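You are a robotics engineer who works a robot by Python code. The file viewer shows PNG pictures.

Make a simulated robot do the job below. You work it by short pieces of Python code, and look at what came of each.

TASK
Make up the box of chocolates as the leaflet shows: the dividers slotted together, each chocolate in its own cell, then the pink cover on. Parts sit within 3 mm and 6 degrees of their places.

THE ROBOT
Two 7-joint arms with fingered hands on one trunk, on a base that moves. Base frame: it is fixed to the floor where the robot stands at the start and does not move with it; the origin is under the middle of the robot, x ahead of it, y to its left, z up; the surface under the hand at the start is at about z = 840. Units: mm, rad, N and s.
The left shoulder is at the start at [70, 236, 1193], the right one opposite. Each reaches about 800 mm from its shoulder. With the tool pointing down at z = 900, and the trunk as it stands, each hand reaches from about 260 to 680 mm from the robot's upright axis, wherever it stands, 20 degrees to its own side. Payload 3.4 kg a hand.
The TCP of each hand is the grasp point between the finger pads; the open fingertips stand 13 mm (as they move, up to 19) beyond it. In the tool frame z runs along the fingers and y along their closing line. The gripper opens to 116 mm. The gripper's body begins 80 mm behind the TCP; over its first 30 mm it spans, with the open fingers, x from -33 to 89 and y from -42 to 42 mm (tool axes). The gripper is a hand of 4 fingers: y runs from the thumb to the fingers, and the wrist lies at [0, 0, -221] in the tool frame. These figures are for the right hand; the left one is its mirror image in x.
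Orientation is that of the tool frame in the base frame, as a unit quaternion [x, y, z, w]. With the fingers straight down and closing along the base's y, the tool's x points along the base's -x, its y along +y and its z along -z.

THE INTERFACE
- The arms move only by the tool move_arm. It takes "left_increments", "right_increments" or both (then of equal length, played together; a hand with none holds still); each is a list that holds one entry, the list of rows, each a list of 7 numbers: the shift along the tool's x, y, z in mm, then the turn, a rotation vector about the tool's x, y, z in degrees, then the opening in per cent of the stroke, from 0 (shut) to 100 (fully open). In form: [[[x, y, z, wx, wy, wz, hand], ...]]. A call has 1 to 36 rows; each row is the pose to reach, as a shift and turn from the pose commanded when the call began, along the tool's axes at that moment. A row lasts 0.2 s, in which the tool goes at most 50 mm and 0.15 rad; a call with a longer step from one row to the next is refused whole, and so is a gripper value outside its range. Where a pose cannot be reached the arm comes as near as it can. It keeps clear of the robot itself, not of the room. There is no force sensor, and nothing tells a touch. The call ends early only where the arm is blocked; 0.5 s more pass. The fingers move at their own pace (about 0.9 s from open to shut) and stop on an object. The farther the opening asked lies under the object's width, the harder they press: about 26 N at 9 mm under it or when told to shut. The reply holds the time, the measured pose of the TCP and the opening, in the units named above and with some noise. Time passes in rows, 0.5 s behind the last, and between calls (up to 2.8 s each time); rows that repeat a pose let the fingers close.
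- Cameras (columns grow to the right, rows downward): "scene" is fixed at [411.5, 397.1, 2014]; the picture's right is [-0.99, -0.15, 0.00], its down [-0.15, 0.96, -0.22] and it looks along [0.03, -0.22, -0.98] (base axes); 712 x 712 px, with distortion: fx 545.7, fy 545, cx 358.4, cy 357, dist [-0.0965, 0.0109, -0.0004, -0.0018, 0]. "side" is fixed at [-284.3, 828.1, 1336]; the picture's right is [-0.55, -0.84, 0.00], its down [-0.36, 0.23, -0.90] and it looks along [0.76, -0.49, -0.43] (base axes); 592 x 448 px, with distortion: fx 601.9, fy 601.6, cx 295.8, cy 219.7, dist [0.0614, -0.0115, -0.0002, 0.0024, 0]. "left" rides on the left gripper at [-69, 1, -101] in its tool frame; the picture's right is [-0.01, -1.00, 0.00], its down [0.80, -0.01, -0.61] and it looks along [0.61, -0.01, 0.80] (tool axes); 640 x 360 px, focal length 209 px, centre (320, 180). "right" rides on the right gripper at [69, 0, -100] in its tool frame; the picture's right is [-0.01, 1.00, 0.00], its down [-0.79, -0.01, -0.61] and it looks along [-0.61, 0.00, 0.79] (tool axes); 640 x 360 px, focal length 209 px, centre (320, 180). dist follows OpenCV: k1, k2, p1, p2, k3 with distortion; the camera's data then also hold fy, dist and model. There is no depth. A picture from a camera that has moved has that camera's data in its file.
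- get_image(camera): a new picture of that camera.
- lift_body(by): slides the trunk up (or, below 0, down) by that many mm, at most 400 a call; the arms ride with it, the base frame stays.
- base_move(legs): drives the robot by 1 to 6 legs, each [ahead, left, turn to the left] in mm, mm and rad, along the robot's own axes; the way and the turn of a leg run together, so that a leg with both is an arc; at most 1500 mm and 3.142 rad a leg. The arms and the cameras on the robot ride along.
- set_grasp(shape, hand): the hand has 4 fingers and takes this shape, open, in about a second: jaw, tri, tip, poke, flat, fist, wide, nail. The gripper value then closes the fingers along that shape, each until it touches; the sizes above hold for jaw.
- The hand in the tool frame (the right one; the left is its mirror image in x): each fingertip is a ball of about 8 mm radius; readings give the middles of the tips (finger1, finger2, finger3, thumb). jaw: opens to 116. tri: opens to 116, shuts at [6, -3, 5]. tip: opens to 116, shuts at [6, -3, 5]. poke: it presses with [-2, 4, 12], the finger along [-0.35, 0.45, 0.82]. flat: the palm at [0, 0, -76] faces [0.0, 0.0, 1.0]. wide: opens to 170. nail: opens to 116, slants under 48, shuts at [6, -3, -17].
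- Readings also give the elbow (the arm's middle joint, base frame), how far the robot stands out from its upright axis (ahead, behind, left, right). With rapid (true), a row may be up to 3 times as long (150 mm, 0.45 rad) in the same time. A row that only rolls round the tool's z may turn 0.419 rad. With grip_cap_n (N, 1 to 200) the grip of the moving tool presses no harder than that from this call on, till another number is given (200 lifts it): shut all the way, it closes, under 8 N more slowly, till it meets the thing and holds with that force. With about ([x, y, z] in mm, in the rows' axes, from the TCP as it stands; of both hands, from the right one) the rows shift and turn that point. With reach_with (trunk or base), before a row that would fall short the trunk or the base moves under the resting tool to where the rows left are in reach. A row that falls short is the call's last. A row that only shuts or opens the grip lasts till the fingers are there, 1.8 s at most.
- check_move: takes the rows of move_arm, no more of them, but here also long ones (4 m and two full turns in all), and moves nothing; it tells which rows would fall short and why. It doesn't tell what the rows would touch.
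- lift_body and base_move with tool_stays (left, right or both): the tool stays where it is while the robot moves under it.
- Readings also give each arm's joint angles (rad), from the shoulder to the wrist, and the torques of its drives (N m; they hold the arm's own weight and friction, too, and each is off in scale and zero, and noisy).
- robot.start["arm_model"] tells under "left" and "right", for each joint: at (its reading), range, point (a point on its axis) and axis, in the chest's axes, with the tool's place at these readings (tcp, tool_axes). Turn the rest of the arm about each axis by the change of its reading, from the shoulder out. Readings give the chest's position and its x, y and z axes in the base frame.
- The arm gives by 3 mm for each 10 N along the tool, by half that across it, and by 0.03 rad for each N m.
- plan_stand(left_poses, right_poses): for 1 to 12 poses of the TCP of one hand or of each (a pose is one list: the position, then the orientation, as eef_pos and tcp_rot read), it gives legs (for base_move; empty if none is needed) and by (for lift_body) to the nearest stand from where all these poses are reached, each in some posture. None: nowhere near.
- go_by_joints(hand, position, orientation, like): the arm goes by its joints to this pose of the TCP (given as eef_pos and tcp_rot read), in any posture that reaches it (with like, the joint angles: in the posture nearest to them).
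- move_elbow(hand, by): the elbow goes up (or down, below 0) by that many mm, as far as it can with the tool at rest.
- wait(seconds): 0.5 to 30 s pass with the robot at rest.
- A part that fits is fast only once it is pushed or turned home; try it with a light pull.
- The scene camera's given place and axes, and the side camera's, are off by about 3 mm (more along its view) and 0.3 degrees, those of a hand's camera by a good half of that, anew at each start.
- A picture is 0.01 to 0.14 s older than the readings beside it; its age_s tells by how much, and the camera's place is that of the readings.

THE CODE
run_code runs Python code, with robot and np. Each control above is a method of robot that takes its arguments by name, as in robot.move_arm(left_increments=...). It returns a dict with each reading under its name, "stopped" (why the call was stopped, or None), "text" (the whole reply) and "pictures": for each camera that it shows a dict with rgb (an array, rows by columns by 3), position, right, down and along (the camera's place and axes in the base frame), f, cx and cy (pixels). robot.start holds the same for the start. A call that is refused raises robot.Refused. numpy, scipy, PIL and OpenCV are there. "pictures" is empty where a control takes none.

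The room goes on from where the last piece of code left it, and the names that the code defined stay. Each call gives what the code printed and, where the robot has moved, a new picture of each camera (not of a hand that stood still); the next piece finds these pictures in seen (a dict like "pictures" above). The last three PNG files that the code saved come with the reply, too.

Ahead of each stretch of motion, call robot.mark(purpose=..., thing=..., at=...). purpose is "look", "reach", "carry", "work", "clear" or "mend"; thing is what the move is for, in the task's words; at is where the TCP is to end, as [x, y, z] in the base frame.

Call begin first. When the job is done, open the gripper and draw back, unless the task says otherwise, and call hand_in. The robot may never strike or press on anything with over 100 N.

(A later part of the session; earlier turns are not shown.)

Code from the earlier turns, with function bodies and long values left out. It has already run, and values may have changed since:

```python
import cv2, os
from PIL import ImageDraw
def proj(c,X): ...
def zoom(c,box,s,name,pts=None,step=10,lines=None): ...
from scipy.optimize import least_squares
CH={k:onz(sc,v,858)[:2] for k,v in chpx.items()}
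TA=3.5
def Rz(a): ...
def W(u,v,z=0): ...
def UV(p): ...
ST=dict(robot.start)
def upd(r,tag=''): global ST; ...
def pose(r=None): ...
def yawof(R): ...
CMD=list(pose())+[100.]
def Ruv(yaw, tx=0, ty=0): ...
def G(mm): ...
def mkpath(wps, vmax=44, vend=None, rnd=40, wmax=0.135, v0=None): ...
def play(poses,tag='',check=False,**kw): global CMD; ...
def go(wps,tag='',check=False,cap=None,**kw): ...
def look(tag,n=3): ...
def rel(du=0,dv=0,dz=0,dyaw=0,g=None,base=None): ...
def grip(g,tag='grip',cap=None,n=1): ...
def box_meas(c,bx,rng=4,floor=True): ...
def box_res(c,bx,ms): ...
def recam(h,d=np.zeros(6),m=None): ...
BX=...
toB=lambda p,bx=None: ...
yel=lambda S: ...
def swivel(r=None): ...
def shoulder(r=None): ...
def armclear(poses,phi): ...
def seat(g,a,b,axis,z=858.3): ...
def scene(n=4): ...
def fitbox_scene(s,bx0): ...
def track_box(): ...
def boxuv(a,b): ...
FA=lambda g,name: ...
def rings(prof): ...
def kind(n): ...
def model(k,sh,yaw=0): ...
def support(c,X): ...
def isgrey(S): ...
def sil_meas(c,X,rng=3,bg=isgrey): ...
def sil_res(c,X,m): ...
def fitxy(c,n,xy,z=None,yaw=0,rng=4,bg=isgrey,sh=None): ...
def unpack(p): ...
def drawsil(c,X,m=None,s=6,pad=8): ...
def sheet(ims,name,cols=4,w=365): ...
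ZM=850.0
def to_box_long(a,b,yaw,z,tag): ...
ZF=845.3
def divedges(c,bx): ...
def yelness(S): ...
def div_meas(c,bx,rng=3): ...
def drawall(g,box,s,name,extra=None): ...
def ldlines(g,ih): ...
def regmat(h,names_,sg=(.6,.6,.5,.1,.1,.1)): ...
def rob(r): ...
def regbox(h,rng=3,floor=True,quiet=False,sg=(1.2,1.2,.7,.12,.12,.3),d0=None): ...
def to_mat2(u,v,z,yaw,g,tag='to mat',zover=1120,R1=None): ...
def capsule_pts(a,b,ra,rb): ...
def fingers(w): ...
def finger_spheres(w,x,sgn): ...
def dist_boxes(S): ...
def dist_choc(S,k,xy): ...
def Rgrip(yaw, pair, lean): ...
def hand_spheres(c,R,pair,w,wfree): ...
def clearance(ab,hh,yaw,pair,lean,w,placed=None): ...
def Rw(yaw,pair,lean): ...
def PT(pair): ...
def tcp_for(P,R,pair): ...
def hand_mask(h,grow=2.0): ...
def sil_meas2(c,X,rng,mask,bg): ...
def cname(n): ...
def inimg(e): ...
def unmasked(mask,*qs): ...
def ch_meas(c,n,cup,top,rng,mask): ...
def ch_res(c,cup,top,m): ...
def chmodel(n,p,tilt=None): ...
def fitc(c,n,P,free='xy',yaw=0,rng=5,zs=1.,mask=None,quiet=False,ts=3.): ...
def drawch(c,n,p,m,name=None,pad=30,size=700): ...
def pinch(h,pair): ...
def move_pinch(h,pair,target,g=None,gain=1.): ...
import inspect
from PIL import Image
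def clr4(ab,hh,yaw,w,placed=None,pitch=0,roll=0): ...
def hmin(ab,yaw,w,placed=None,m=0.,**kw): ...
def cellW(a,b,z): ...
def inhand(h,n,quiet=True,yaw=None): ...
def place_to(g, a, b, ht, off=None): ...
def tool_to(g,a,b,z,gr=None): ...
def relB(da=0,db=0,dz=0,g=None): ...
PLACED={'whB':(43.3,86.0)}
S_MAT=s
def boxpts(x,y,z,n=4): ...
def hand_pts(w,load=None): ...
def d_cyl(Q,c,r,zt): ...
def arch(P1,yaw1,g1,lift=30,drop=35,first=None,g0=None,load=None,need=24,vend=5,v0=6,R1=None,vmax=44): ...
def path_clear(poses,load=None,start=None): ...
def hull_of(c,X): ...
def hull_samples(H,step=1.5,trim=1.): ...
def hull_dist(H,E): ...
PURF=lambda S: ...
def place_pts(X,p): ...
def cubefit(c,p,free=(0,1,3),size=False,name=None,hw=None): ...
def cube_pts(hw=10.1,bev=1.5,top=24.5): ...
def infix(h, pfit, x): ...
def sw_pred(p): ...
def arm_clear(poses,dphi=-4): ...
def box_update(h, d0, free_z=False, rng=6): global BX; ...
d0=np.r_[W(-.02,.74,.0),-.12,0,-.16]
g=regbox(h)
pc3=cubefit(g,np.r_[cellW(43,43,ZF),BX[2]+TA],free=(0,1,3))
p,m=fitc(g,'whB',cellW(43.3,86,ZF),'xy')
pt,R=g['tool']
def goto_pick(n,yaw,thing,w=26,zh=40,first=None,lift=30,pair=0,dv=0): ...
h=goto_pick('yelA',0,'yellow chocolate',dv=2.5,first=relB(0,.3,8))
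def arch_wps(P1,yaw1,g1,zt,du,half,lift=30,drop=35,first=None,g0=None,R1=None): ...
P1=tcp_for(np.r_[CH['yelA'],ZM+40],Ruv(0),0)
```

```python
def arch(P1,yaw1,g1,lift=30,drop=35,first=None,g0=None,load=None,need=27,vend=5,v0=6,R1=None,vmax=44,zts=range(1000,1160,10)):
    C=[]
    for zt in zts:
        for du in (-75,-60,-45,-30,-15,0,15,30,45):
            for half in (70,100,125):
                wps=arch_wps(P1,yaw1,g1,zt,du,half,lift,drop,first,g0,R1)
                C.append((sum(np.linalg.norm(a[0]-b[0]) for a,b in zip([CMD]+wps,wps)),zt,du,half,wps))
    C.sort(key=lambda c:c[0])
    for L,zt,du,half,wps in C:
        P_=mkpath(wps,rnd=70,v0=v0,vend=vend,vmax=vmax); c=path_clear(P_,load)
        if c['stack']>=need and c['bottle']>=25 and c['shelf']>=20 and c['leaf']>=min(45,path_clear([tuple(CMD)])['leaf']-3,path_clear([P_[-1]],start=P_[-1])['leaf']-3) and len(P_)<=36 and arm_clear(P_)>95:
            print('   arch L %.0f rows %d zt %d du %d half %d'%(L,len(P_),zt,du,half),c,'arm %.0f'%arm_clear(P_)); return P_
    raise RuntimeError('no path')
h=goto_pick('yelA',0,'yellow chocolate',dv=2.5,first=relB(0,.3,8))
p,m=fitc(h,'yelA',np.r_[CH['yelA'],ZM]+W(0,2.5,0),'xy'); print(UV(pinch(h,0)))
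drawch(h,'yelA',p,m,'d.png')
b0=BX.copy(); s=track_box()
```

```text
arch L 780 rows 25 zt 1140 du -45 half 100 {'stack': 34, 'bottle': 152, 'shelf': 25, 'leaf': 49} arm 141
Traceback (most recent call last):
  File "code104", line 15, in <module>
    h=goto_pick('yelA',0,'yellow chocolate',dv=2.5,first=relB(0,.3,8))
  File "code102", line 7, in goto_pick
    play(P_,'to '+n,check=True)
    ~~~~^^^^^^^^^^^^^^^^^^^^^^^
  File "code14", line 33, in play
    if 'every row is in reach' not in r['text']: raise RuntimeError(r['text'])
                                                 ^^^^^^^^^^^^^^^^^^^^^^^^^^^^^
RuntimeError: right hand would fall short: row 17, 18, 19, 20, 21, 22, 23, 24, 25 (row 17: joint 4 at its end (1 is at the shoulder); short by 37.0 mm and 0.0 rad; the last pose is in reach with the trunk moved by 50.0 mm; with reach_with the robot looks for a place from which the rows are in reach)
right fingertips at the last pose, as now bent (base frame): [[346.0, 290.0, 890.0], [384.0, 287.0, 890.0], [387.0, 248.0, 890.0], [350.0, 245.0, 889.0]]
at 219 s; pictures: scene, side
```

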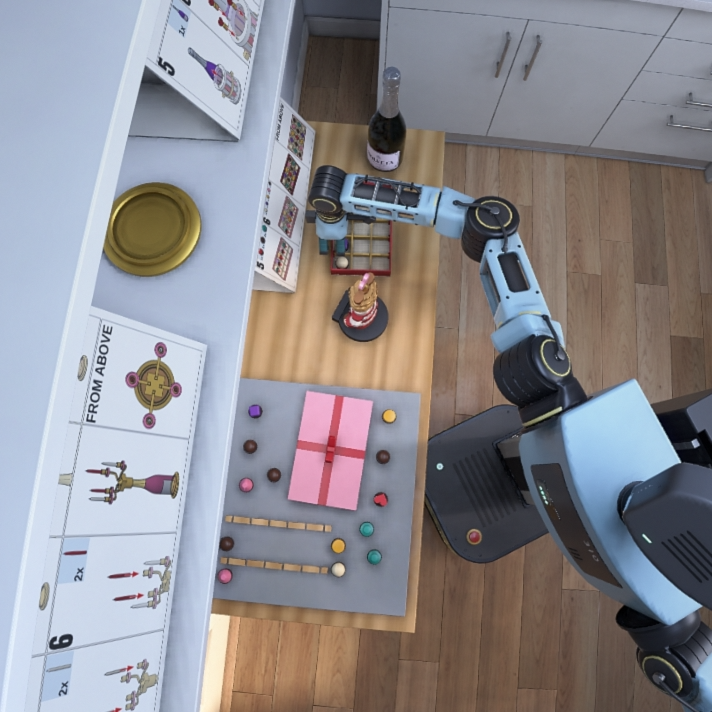

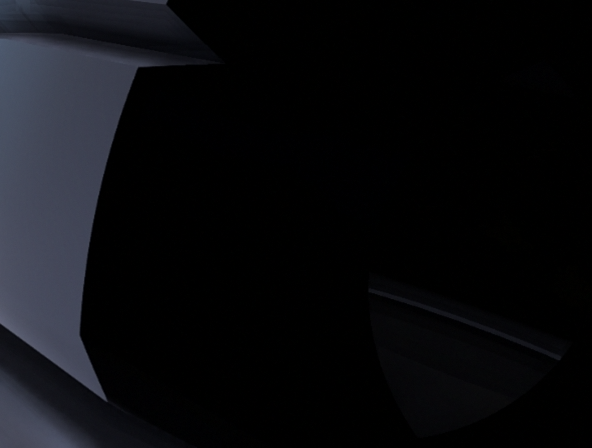

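```python
def ortho_uv(c,u0,u1,v0,v1,z,s,name=None,grid=20,pts=None):
    us=u1-(np.arange(int((u1-u0)*s))+.5)/s; vs=v1-(np.arange(int((v1-v0)*s))+.5)/s
    U,V=np.meshgrid(us,vs,indexing='ij'); X=np.stack([U,V,np.full_like(U,z)],-1)@Rz(TA).T
    uv=proj(c,X).astype(np.float32); im=Image.fromarray(cv2.remap(c['rgb'],uv[...,0],uv[...,1],cv2.INTER_CUBIC)); d=ImageDraw.Draw(im,'RGBA')
    if grid:
        for x in np.arange(np.ceil(u0/grid)*grid,u1,grid): d.line([(0,(u1-x)*s),(im.width,(u1-x)*s)],fill=(0,255,255,50)); d.text((2,(u1-x)*s),'%d'%x,fill=(0,0,255,255))
        for y in np.arange(np.ceil(v0/grid)*grid,v1,grid): d.line([((v1-y)*s,0),((v1-y)*s,im.height)],fill=(0,255,255,50)); d.text(((v1-y)*s+2,2),'%d'%y,fill=(0,0,255,255))
    for p_ in (pts or []):
        a,b=(v1-p_[1])*s,(u1-p_[0])*s; d.ellipse([a-15*s,b-15*s,a+15*s,b+15*s],outline=(0,255,0,255))
    if name: im.save(name)
    return im
ortho_uv(S_MAT,340,730,190,640,ZM+7,3.2,'d.png',pts=[UV(np.r_[CH[n],0]) for n in CH if n!='whB'])
print(robot.start['arm_model']['right'])
```

```text
{'at': [1.79804, 0.06126, -1.17077, 1.38736, 1.73608, -2.01079, -0.16214], 'range': [[-1.15192, 2.96706], [-0.40143, 2.56563], [-2.56563, 2.56563], [0.03491, 2.51327], [-2.86234, 2.86234], [-2.00713, 2.00713], [-3.00197, 3.00197]], 'point': [[67.5, -171.2, -0.1], [67.5, -238.1, -0.2], [147.2, -243.2, 18.4], [332.3, -228.7, 73.1], [373.9, -148.6, 119.1], [403.7, 35.5, 207.5], [403.9, 35.6, 152.5]], 'axis': [[0.0, -1.0, -0.0017], [0.2273, 0.0017, -0.9738], [0.972, -0.0617, 0.2268], [-0.2326, -0.3903, 0.8908], [0.1443, 0.892, 0.4285], [0.987, -0.1608, 0.0025], [0.0029, 0.0024, -1.0]], 'slides': [False, False, False, False, False, False, False], 'tcp': [404.3, 36.0, -13.9], 'tool_axes': [[-1.0, -0.0007, -0.0029], [-0.0007, 1.0, 0.0024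], [0.0029, 0.0024, -1.0]]}
at 219 s; pictures: d.png
```

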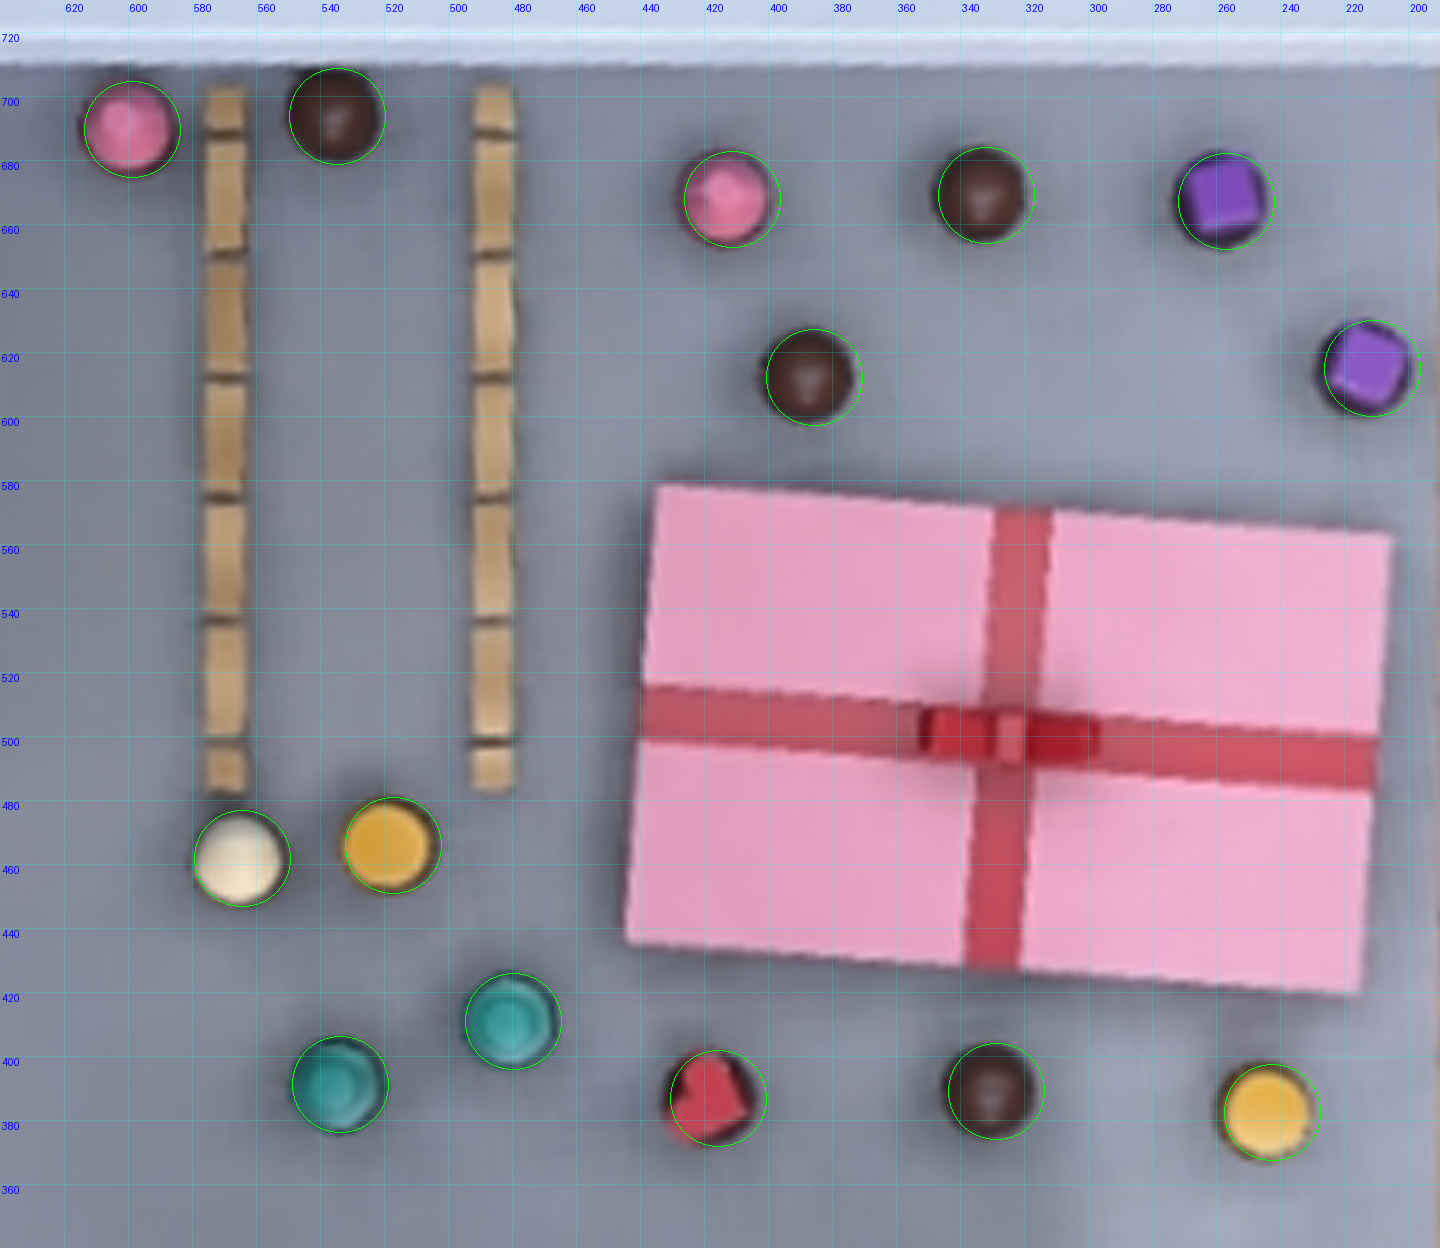

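```python
for n in ['purB','yelA','brA','brB','brC','pinkA','heart']: CH[n]=CH[n]+W(-.3,2.2,0)[:2]
LIDC=np.array([498.5,324.8]); LIDA=86.
def mat_clear(n,yaw,w,hh=8.4,off=(0,0),pair=0):
    c=UV(np.r_[CH[n],0])[:2]+off; R=Rz(yaw)@np.diag([-1.,1,-1]); out=99
    for ww in (w,w*.5,0):
        S=hand_spheres(np.r_[c,hh],R,pair,ww if pair==0 else w,ww)
        for k in CH:
            if k!=n and k not in PLACED: out=min(out,dist_choc(S,kind(k),UV(np.r_[CH[k],0])[:2]))
        for v0,v1 in ((479,492.5),(563,576.3)):
            q=np.c_[np.maximum(np.maximum(482-S[:,0],S[:,0]-703),0),np.maximum(np.maximum(v0-S[:,1],S[:,1]-v1),0),np.maximum(S[:,2]-6,0)]
            out=min(out,(np.linalg.norm(q,axis=1)-S[:,3]).min())
        L=(S[:,:2]-LIDC)@Rz(LIDA)[:2,:2]
        q=np.c_[np.maximum(abs(L[:,0])-114.5,0),np.maximum(abs(L[:,1])-71.3,0),np.maximum(S[:,2]-17,0)]
        out=min(out,(np.linalg.norm(q,axis=1)-S[:,3]).min())
    return out
for n in CH:
    if n not in PLACED and kind(n) not in ('pur','heart'): print(n,[(y,round(mat_clear(n,y,23))) for y in range(0,-180,-15)])
```

```text
yelA [(0, 10), (-15, 7), (-30, 2), (-45, -1), (-60, -2), (-75, -1), (-90, 2), (-105, 1), (-120, -1), (-135, -1), (-150, 0), (-165, 4)]
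brA [(0, 10), (-15, 7), (-30, 2), (-45, -1), (-60, -2), (-75, -1), (-90, 2), (-105, 0), (-120, -2), (-135, -2), (-150, 0), (-165, 4)]
brB [(0, 24), (-15, 18), (-30, 17), (-45, 20), (-60, 25), (-75, 28), (-90, 23), (-105, 21), (-120, 23), (-135, 21), (-150, 17), (-165, 18)]
brC [(0, 8), (-15, 5), (-30, 0), (-45, -3), (-60, -3), (-75, -2), (-90, 0), (-105, -1), (-120, -3), (-135, -3), (-150, -1), (-165, 2)]
pinkA [(0, 14), (-15, 10), (-30, 6), (-45, 7), (-60, 13), (-75, 11), (-90, 7), (-105, 7), (-120, 11), (-135, 16), (-150, 19), (-165, 18)]
brD [(0, 1), (-15, -3), (-30, -5), (-45, -5), (-60, -5), (-75, -1), (-90, 2), (-105, -2), (-120, -5), (-135, -5), (-150, -5), (-165, -1)]
pinkB [(0, -4), (-15, -6), (-30, -6), (-45, -6), (-60, -6), (-75, -6), (-90, -4), (-105, -5), (-120, -6), (-135, -6), (-150, -6), (-165, -6)]
yelB [(0, -2), (-15, -4), (-30, -6), (-45, -3), (-60, 1), (-75, 1), (-90, -2), (-105, -4), (-120, -2), (-135, -5), (-150, -5), (-165, 1)]
whA [(0, -5), (-15, -7), (-30, -8), (-45, -6), (-60, -2), (-75, 4), (-90, -1), (-105, -5), (-120, -6), (-135, -8), (-150, -8), (-165, -5)]
tealA [(0, 2), (-15, 2), (-30, 5), (-45, 7), (-60, 8), (-75, 8), (-90, 8), (-105, 3), (-120, 2), (-135, 2), (-150, 7), (-165, 5)]
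tealB [(0, 3), (-15, 2), (-30, 5), (-45, 10), (-60, 15), (-75, 15), (-90, 12), (-105, 7), (-120, 2), (-135, 2), (-150, 7), (-165, 9)]
at 219 s; pictures: none, as the robot has not moved
```

```python
print([(y,round(mat_clear('yelB',y,20),1)) for y in range(-56,-82,-4)])
def arch_wps(P1,yaw1,g1,zt,du,half,lift=30,drop=35,first=None,g0=None,R1=None):
    p0=UV(CMD[0]); p1=UV(P1); y0=yawof(CMD[1]); y0=yaw1+((y0-yaw1+180)%360-180) if abs(y0-yaw1)>200 else y0
    f=lambda a:Ruv(y0+(yaw1-y0)*a); g0=CMD[2] if g0 is None else g0; sg=np.sign(p1[1]-p0[1]); Re=f(1) if R1 is None else R1
    wps=([first] if first else [])+[((first[0] if first else CMD[0])+[0,0,lift+15],CMD[1],g0)]
    for v in (28-sg*half,28+sg*half):
        a=np.clip((v-p0[1])/(p1[1]-p0[1]),0,1); wps.append((W(p0[0]+(p1[0]-p0[0])*a+du,p0[1]+(p1[1]-p0[1])*a,zt),f(np.clip(a*1.1+.1,0,1)),g1))
    return wps+[(P1+[0,0,drop],Re,g1),(P1,Re,g1)]
def reach_ok(P_):
    S=shoulder(); d=[np.linalg.norm(p-221*R[:,2]-S) for p,R,_ in P_]; return min(d),max(d)
src=inspect.getsource(arch).replace("if c['stack']>=need","if reach_ok(P_[:-3])[0]>262 and c['stack']>=need"); exec(src); ARCH_SRC=src
h=goto_pick('yelB',-68,'yellow chocolate',w=21,first=relB(0,.3,8))
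p,m=fitc(h,'yelB',np.r_[CH['yelB'],ZM],'xy'); print(UV(pinch(h,0)),ST['right_fingertips'])
drawch(h,'yelB',p,m,'d.png')
b0=BX.copy(); s=track_box()
```

```text
[(-56, np.float64(-0.1)), (-60, np.float64(1.0)), (-64, np.float64(2.4)), (-68, np.float64(2.4)), (-72, np.float64(1.7)), (-76, np.float64(1.3)), (-80, np.float64(0.5))]
   arch L 869 rows 27 zt 1080 du 45 half 70 {'stack': 30, 'bottle': 152, 'shelf': 35, 'leaf': 49} arm 99
[to yelB] rows 27  meas-cmd uvz [-0.06  0.09 -0.6 ] rot(deg,uvz) [-0.04 -0.25  0.08] open 20.1 stopped None
   swivel 7 elbow [ 454.  218. 1182.] stack dist at grip 219
   look over yelB tool uvz [466.03 517.11 893.89] yaw -67.95 lean [ 0.13 -0.01] -cmd [-0.02 -0.82 -0.61]
   fitc yelB uvz [466.07 517.85 850.  ] yaw -3.5 tilt [0. 0.] bias [-0.19  0.17] n [13, 32] res 0.13
[466.23 517.18 889.39] [[19.0, 19.2, 5.4], [-19.2, 19.0, 4.9], [-18.6, -19.2, 5.6], [18.1, -18.4, 4.6]]
   box by scene [ 475.36 -179.57    2.58] was [ 475.53 -181.2     2.78] n 291
at 225 s; pictures: scene, right, side, d.png
```

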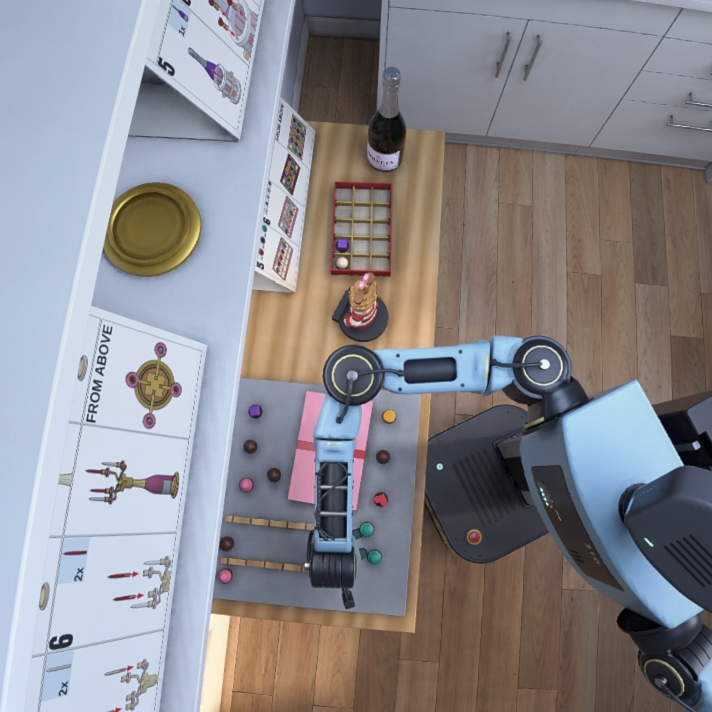

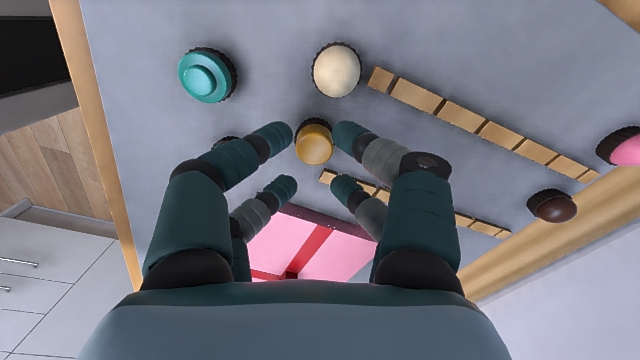

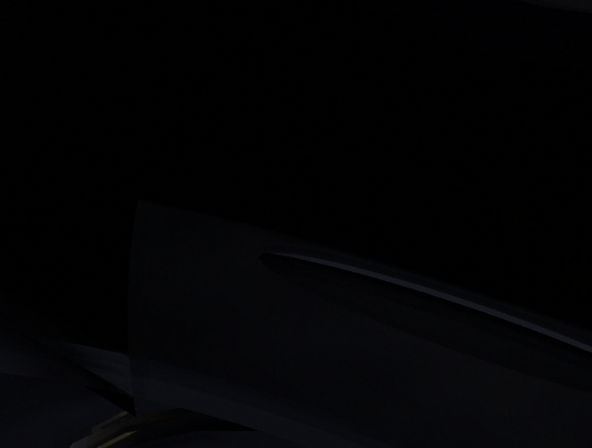

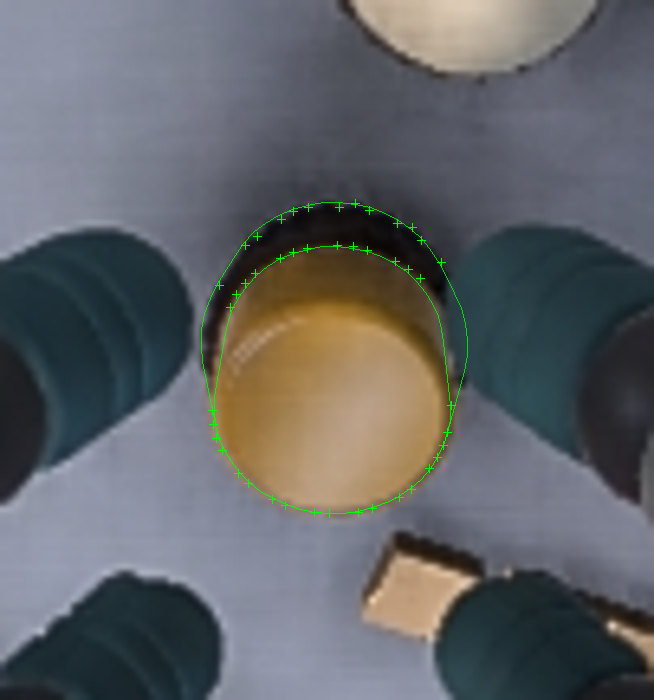

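```python
src=ARCH_SRC.replace("arm_clear(P_)>95","arm_clear(P_)>min(108,arm_clear([P_[-1]])-2,arm_clear([tuple(CMD)])-2)"); exec(src); ARCH_SRC=src
def grasp4(n,h,p,off=(0,0),hh=8.4):
    CH[n]=p[:2].copy()
    go([move_pinch(h,0,np.r_[p[:2],ZM+hh]+W(*off,0))],'down',vend=4)
    q=pose()[0]+pose()[1]@PT(0); print('   tips centre',UV(q),'h %.1f'%(q[2]-ZM))
    grip(0,'close',cap=5); print('  ',ST['time'],ST['right_fingertips'])
    h=look(n+' closed'); pp,m=fitc(h,n,np.r_[pinch(h,0)[:2],ZM],'xy')
    if pp is not None:
        pt,R=h['tool']; o=R.T@(pp[:3]-pt); print('   in hand',o); drawch(h,n,pp,m,'d.png')
    else: o=None; zoom(h,(260,110,360,210),7,'d.png',step=0)
    return h,o
h,o=grasp4('yelB',h,p)
```

```text
[down] rows 4  meas-cmd uvz [-0.82 -0.81  0.79] rot(deg,uvz) [-0.07 -0.09  0.08] open 20.1 stopped None
   tips centre [465.27 517.84 859.8 ] h 9.8
[close] rows 1  meas-cmd uvz [-0.63 -0.93  0.79] rot(deg,uvz) [-0.04 -0.25  0.08] open 3.1 stopped None
   227.5 [[18.5, 6.2, 3.2], [-18.8, 7.7, 3.9], [-18.5, -5.8, 3.8], [19.5, -7.3, 3.5]]
   look yelB closed tool uvz [466.26 518.17 863.37] yaw -67.93 lean [ 0.16 -0.03] -cmd [ 0.37 -0.42 -0.14]
   fitc: too few edges [0, 2]
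at 227 s; pictures: scene, right, side, d.png
```

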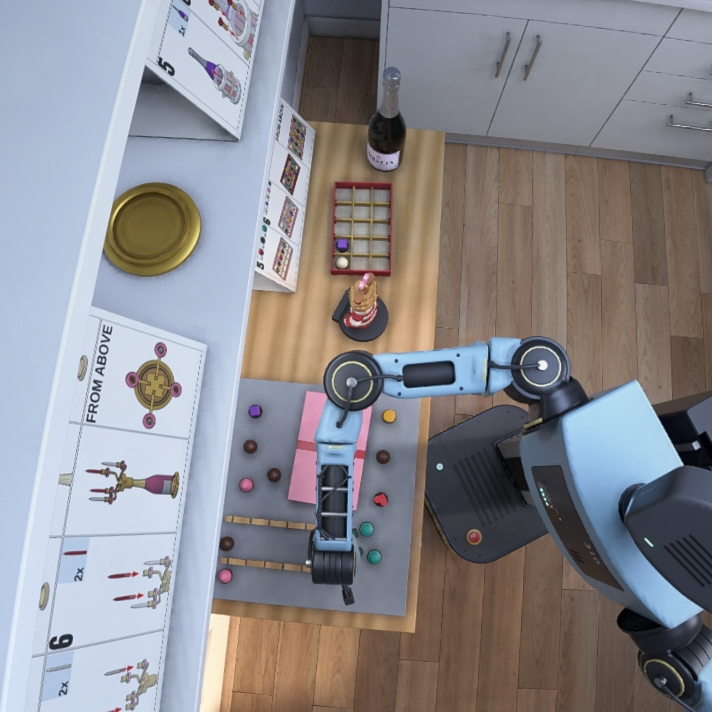

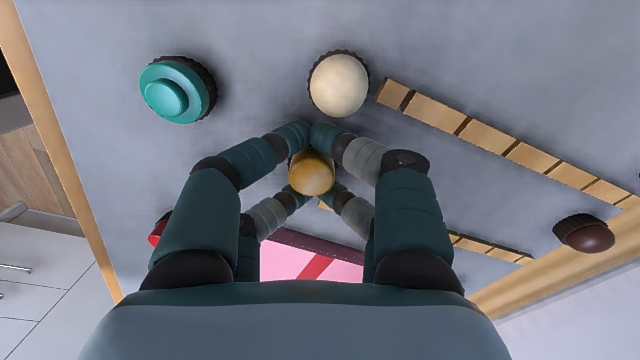

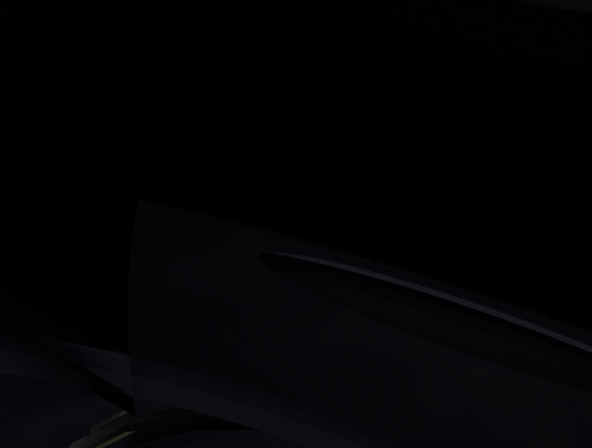

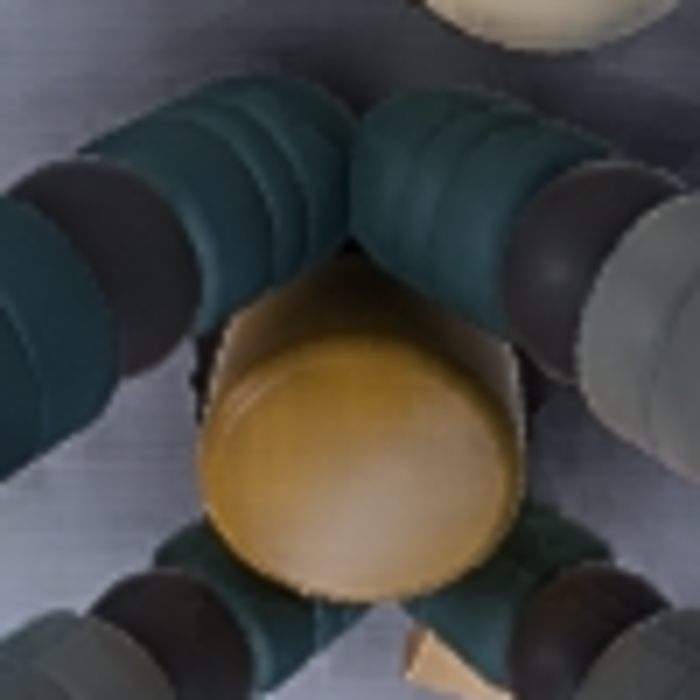

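```python
play([rel(dz=-2),rel(dz=-2),rel(dz=2),rel(dz=7),rel(dz=11)],'lift'); print(ST['time'],ST['right_fingertips'])
h1=look('yelB lifted')
a=zoom(h,(260,110,360,210),7,None,step=0); b=zoom(h1,(260,110,360,210),7,None,step=0)
im=Image.new('RGB',(1400,700)); im.paste(a,(0,0)); im.paste(b,(700,0)); im.save('d.png')
```

```text
[lift] rows 5  meas-cmd uvz [-2.35 -1.32  0.19] rot(deg,uvz) [-0.04 -0.25  0.08] open 1.3 stopped None
228.9 [[19.0, 6.7, 4.4], [-18.8, 7.7, 3.9], [-19.2, -4.6, 3.6], [19.5, -7.3, 3.5]]
   look yelB lifted tool uvz [464.16 516.89 874.84] yaw -67.88 lean [ 0.08 -0.07] -cmd [-1.73 -1.7   0.33]
at 229 s; pictures: scene, right, side, d.png
```

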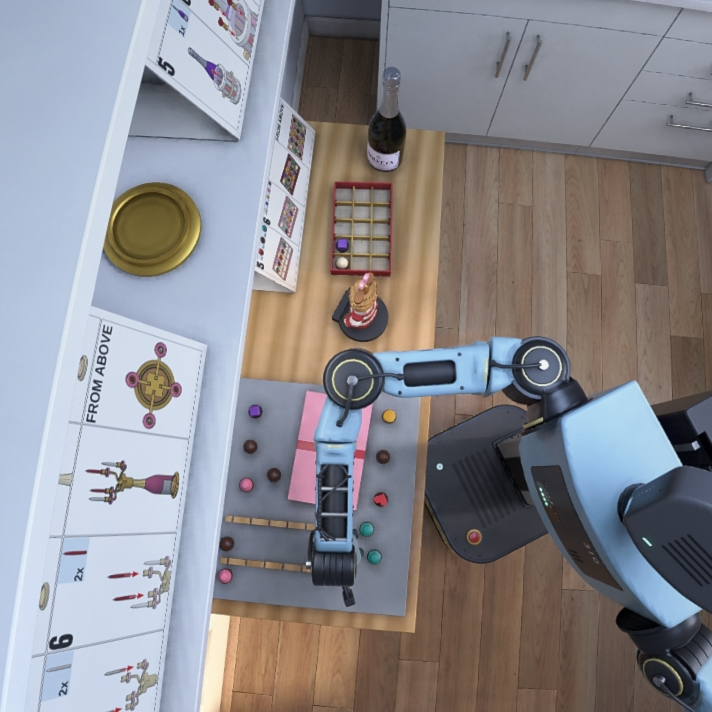

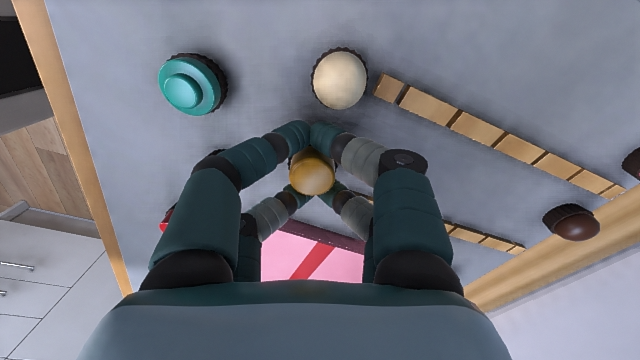

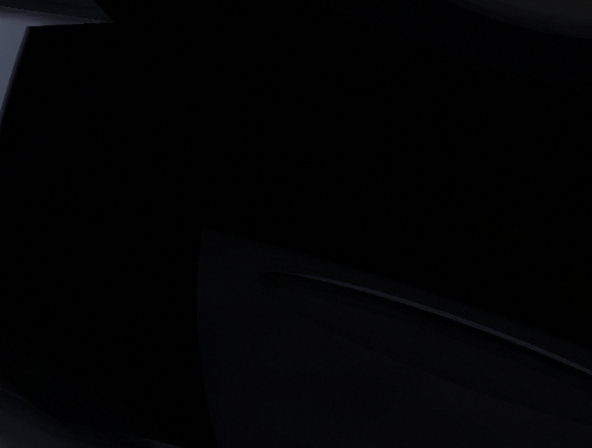

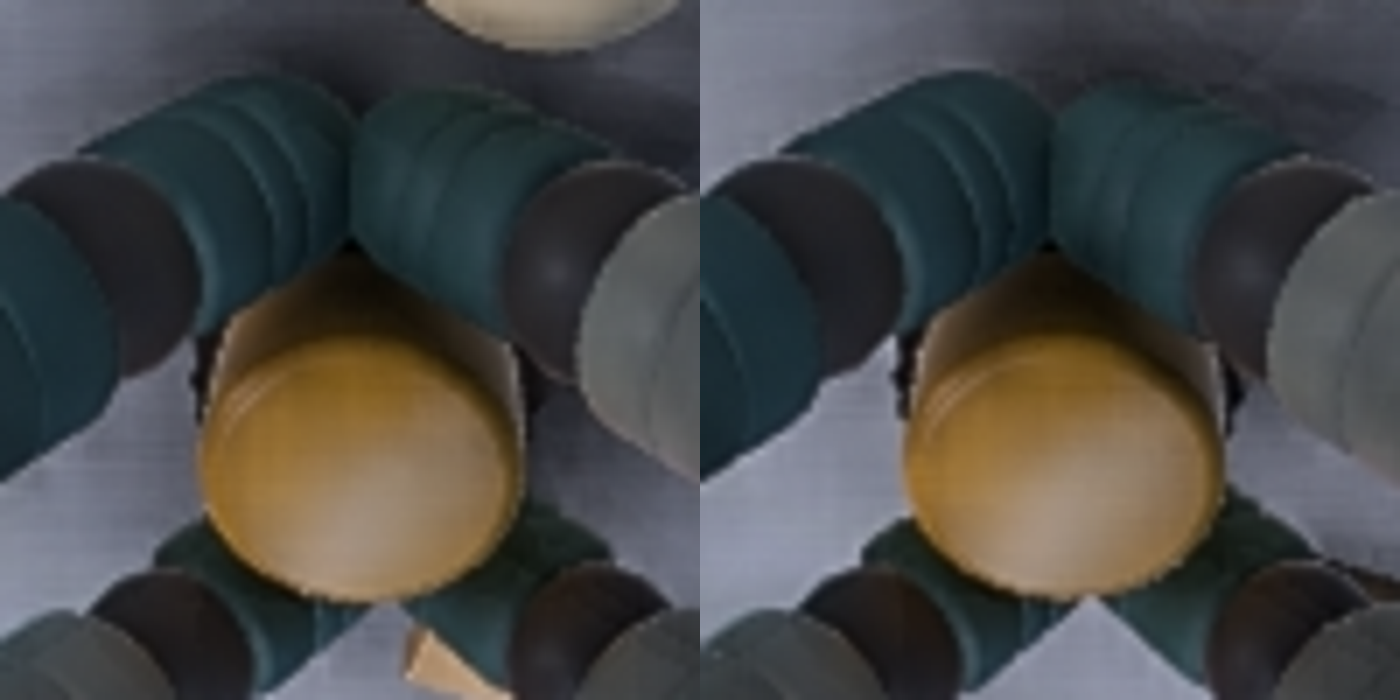

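```python
upd(robot.wait(seconds=2),'wait'); print(ST['time'],ST['right_fingertips'])
h2=look('yelB waited',6)
def shift(a,b,box):
    A=cv2.cvtColor(a['rgb'],cv2.COLOR_RGB2GRAY).astype(np.float32); B=cv2.cvtColor(b['rgb'],cv2.COLOR_RGB2GRAY).astype(np.float32)
    x0,y0,x1,y1=box; M=np.eye(2,3,dtype=np.float32); M[:,2]=x0,y0
    cc,M=cv2.findTransformECC(A[y0:y1,x0:x1],B,M,cv2.MOTION_TRANSLATION,(3,100,1e-6),None,1); return (M[:,2]-[x0,y0]).round(2),round(cc,3)
print(shift(h,h1,(295,152,330,192)),shift(h1,h2,(295,152,330,192)))
a=zoom(h1,(260,110,360,210),7,None,step=0); b=zoom(h2,(260,110,360,210),7,None,step=0)
im=Image.new('RGB',(1400,700)); im.paste(a,(0,0)); im.paste(b,(700,0)); im.save('d.png')
```

```text
230.9 [[19.0, 6.7, 4.4], [-18.8, 7.7, 3.9], [-19.2, -4.6, 3.6], [19.5, -7.3, 3.5]]
   look yelB waited tool uvz [464.26 516.97 874.89] yaw -67.88 lean [ 0.08 -0.08] -cmd [-1.63 -1.62  0.38]
(array([ 0.3, -0.4]), 0.995) (array([-0.01, -0.  ]), 1.0)
at 231 s; pictures: scene, side, d.png
```

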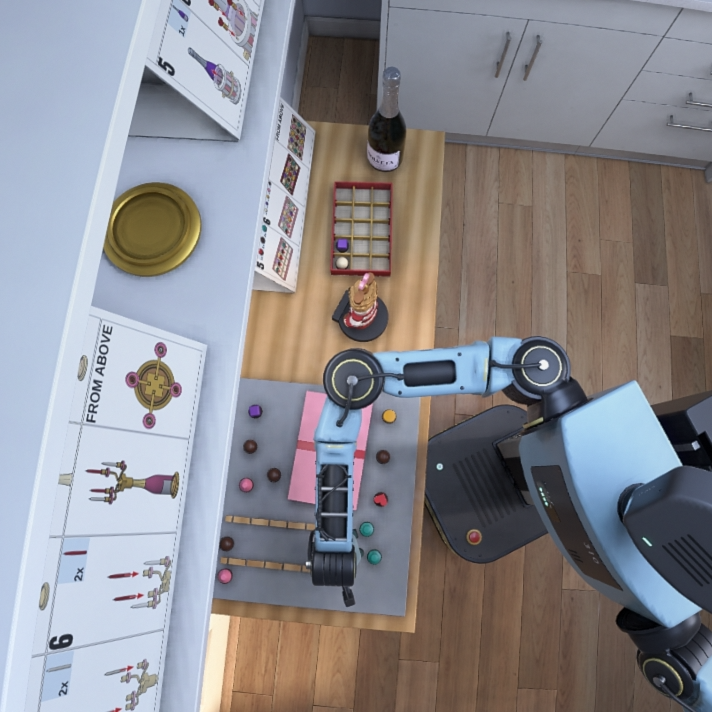

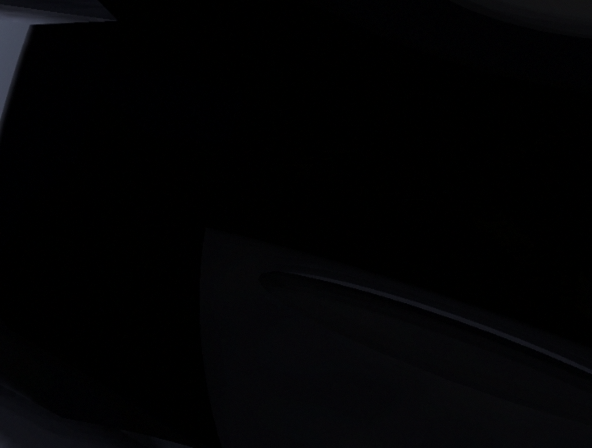

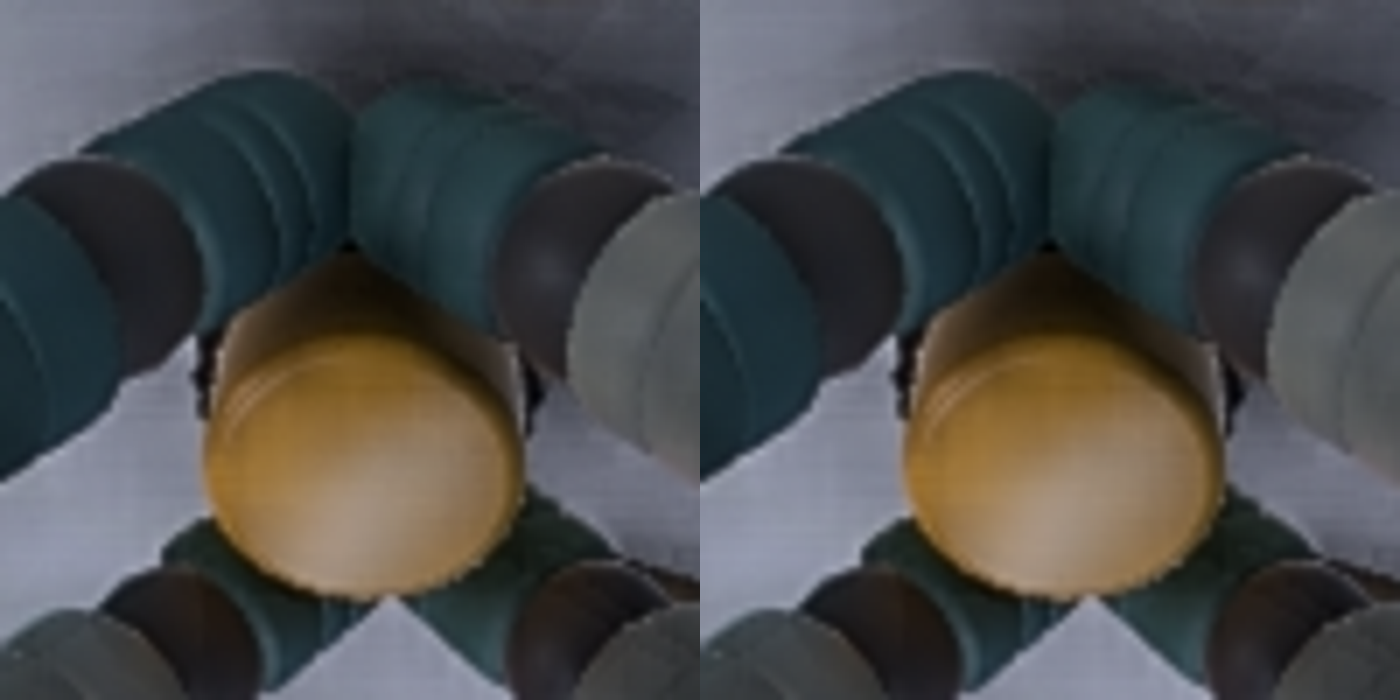

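```python
def carry4(n,a,b,yawB,thing,hover=48,ht=30,lift=22):
    Rb=Ruv(BX[2]+yawB); P1=cellW(a,b,ZF+hover+4)+W(.6,.6,.5)
    P_=arch(P1,BX[2]+yawB,0,lift=lift,drop=30)
    robot.mark(purpose='carry',thing=thing,at=[float(x) for x in cellW(a,b,ZF+ht+4)])
    play(P_,'to box',check=True); print('  ',ST['right_fingertips'],'swivel %.0f'%swivel())
    h=look(n+' over cell'); g=regbox(h); return h,g
h3,g=carry4('yelB',43,0,-90,'yellow chocolate')
print(shift(h2,h3,(297,160,328,188)))
p,m=inhand(g,'yelB',quiet=False)
if p is not None: drawch(g,'yelB',p,m,'d.png')
```

```text
arch L 885 rows 28 zt 1090 du 45 half 70 {'stack': 32, 'bottle': 108, 'shelf': 26, 'leaf': 79} arm 128
[to box] rows 28  meas-cmd uvz [ 0.29 -0.8   0.6 ] rot(deg,uvz) [-0.08 -0.24  0.08] open 1.0 stopped None
   [[19.0, 6.7, 4.4], [-18.8, 7.7, 3.9], [-19.2, -4.6, 3.6], [19.5, -7.3, 3.5]] swivel 13
   look yelB over cell tool uvz [ 519.38 -177.94  897.99] yaw -87.32 lean [ 0.16 -0.11] -cmd [ 0.46 -0.9   0.19]
   reg d [-0.36  0.05 -0.63 -0.07 -0.08 -0.36] n 110 131 sd [0.13 0.2  0.18] | tool in box [ 43.69  -0.29 897.36] yaw -90.26 lean [ 0.24 -0.2 ]
Traceback (most recent call last):
  File "code111", line 9, in <module>
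    print(shift(h2,h3,(297,160,328,188)))
          ~~~~~^^^^^^^^^^^^^^^^^^^^^^^^^
  File "code110", line 7, in shift
    cc,M=cv2.findTransformECC(A[y0:y1,x0:x1],B,M,cv2.MOTION_TRANSLATION,(3,100,1e-6),None,1); return (M[:,2]-[x0,y0]).round(2),round(cc,3)
         ~~~~~~~~~~~~~~~~~~~~^^^^^^^^^^^^^^^^^^^^^^^^^^^^^^^^^^^^^^^^^^^^^^^^^^^^^^^^^^^^^^^
cv2.error: OpenCV(4.12.0) /io/opencv/modules/video/src/ecc.cpp:589: error: (-7:Iterations do not converge) The algorithm stopped before its convergence. The correlation is going to be minimized. Images may be uncorrelated or non-overlapped in function 'findTransformECC'
at 238 s; pictures: scene, right, side
```

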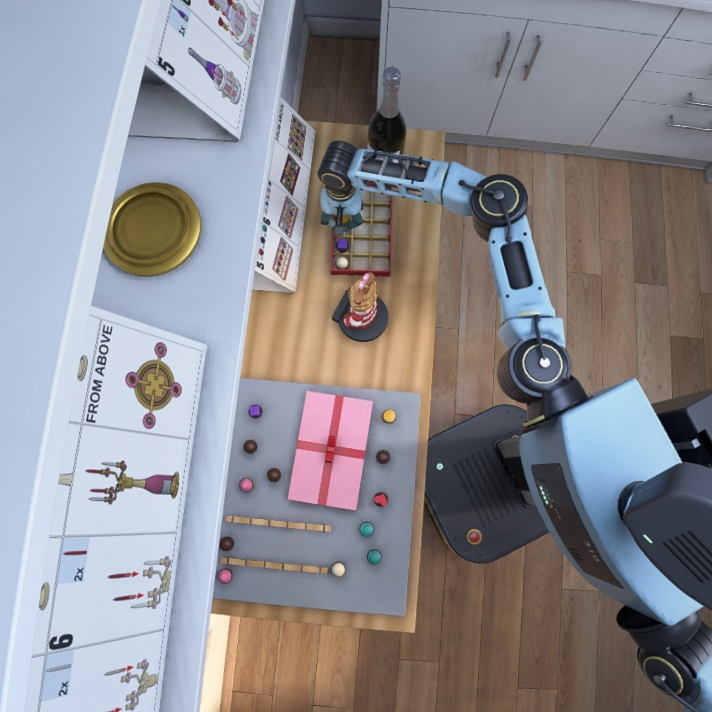

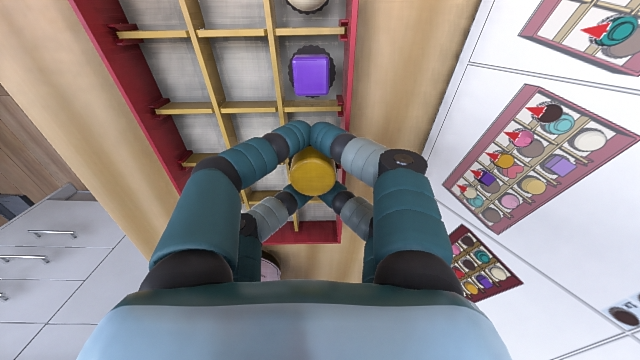

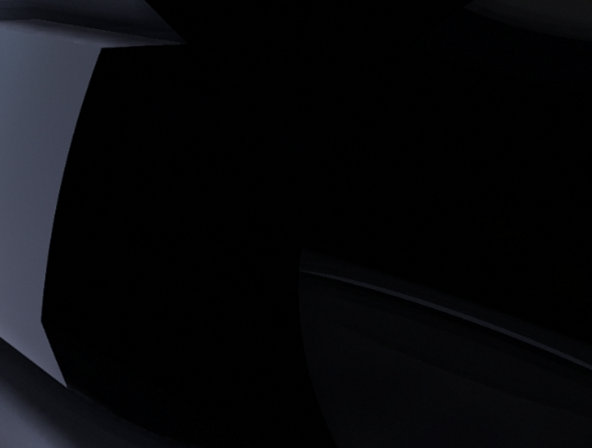

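```python
def lower4(g,a,b,ht,off=(0,0)):
    pt,R=g['tool']; c=pt+R@np.r_[off,8.]; t=cellW(a,b,0)
    d=np.r_[t[:2]-c[:2],ZF+ht+4.8-pt[2]]
    go([(CMD[0]+d,CMD[1],CMD[2])],'down',vend=4)
    h=look('low'); g=regbox(h); pt,R=g['tool']; c=toB(pt+R@np.r_[off,8.]); print('   centre',c[:2],'tips h %.1f'%(pt[2]-4.8-ZF)); return g,c,pt[2]-4.8-ZF
def check_cell(n,a,b,name='d.png'):
    h=look(n+' released'); g=regbox(h); p,m=fitc(g,n,cellW(a,b,ZF),'xy',rng=7)
    if p is not None: print('   ',n,'in box',toB(p[:3])[:2],'error',toB(p[:3])[:2]-[a,b])
    drawch(g,n,p if p is not None else np.r_[cellW(a,b,ZF),np.zeros(5)],m,name,pad=45); return g,p
g,c,ht=lower4(g,42.6,0,31)
assert np.abs(c[:2]-[42.6,0]).max()<1.5 and ht>29.5
robot.mark(purpose='clear',thing='yellow chocolate',at=[float(x) for x in CMD[0]])
play([(CMD[0],CMD[1],G(x)) for x in (3.1,3.1,6.2,6.2)],'ease'); print(ST['time'],ST['right_fingertips'])
g,p=check_cell('yelB',43,0)
```

```text
[down] rows 3  meas-cmd uvz [1.02 0.56 0.76] rot(deg,uvz) [-0.08 -0.24  0.08] open 1.0 stopped None
   look low tool uvz [ 518.86 -176.92  881.97] yaw -87.35 lean [ 0.19 -0.1 ] -cmd [ 1.06 -0.16  0.43]
   reg d [-0.57  0.01 -0.54 -0.04 -0.06 -0.42] n 119 128 sd [0.1  0.15 0.16] | tool in box [ 43.     0.72 881.43] yaw -90.35 lean [ 0.25 -0.14]
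   centre [43.03  0.7 ] tips h 31.3
[ease] rows 4  meas-cmd uvz [0.81 0.48 0.86] rot(deg,uvz) [-0.08 -0.24  0.08] open 7.0 stopped None
240.1 [[18.1, 12.5, 4.5], [-18.9, 12.0, 4.0], [-19.3, -10.7, 4.4], [18.0, -10.8, 5.2]]
   look yelB released tool uvz [ 518.64 -177.02  882.03] yaw -87.35 lean [ 0.19 -0.1 ] -cmd [ 0.85 -0.25  0.48]
   reg d [-0.49  0.07 -0.57 -0.03 -0.05 -0.44] n 125 143 sd [0.1  0.14 0.16] | tool in box [ 42.86   0.69 881.46] yaw -90.37 lean [ 0.24 -0.14]
   fitc yelB uvz [ 519.93 -187.06  845.3 ] yaw -3.5 tilt [0. 0.] bias [ 0.03 -0.02] n [3, 7] res 0.33
    yelB in box [44.18 -9.49] error [ 1.18 -9.49]
at 240 s; pictures: scene, right, side, d.png
```

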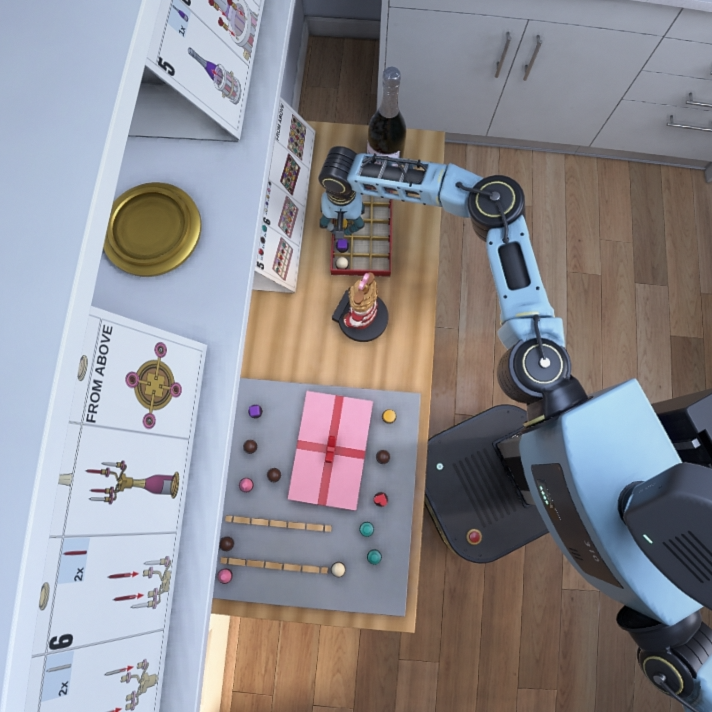

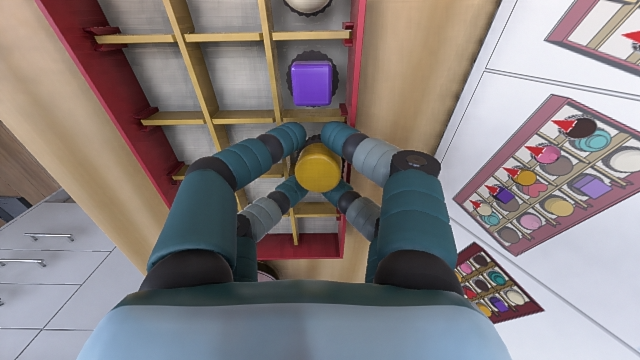

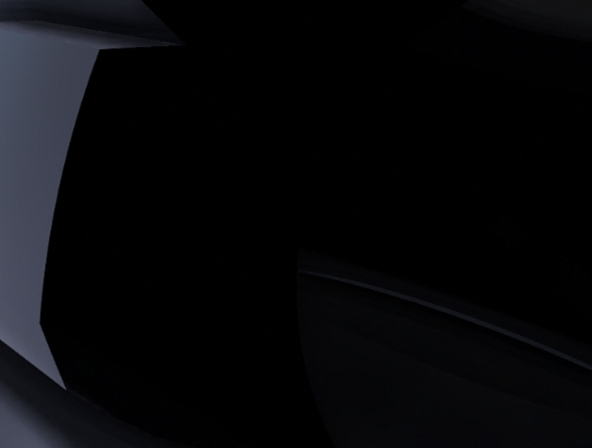

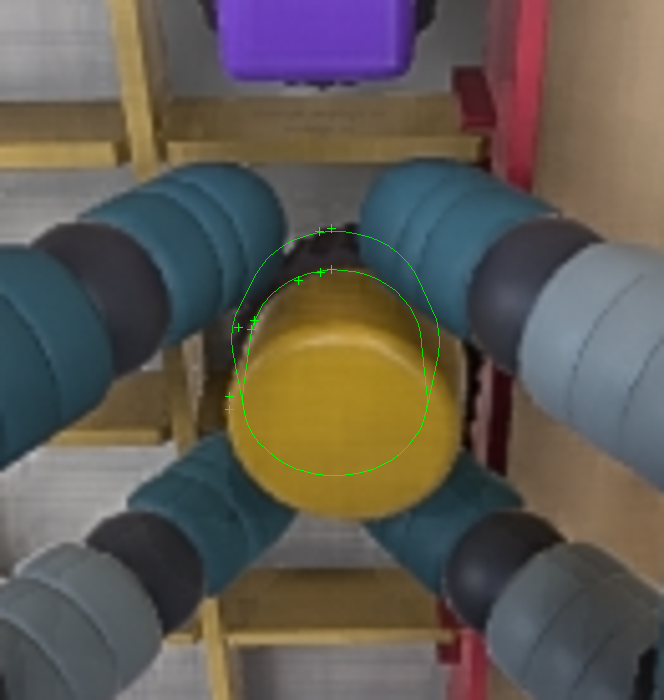

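```python
h=look('hang',5); g=regbox(h); pt,R=g['tool']
a=zoom(h3,(265,110,365,210),7,None,step=10); b=zoom(h,(265,110,365,210),7,None,step=10)
im=Image.new('RGB',(1400,700)); im.paste(a,(0,0)); im.paste(b,(700,0)); im.save('d.png')
tips=np.array(ST['right_fingertips']); print([proj(g,pt+R@t).round(1) for t in tips])
for z in (13,16,19): print(z,proj(g,pt+R@[0,0,z-24.7]),proj(g,pt+R@[0,0,z-9.4]))
```

```text
look hang tool uvz [ 518.64 -177.02  882.03] yaw -87.35 lean [ 0.19 -0.1 ] -cmd [ 0.85 -0.25  0.48]
   reg d [-0.48  0.06 -0.58 -0.03 -0.05 -0.44] n 126 144 sd [0.1  0.14 0.16] | tool in box [ 42.87   0.68 881.45] yaw -90.37 lean [ 0.23 -0.14]
[array([334.1, 135.9]), array([331.5, 186.7]), array([297.9, 187.1]), array([293.2, 135.9])]
13 [312.33 178.76] [312.91 163.68]
16 [312.45 175.56] [313.01 161.05]
19 [312.57 172.49] [313.11 158.51]
at 240 s; pictures: d.png
```

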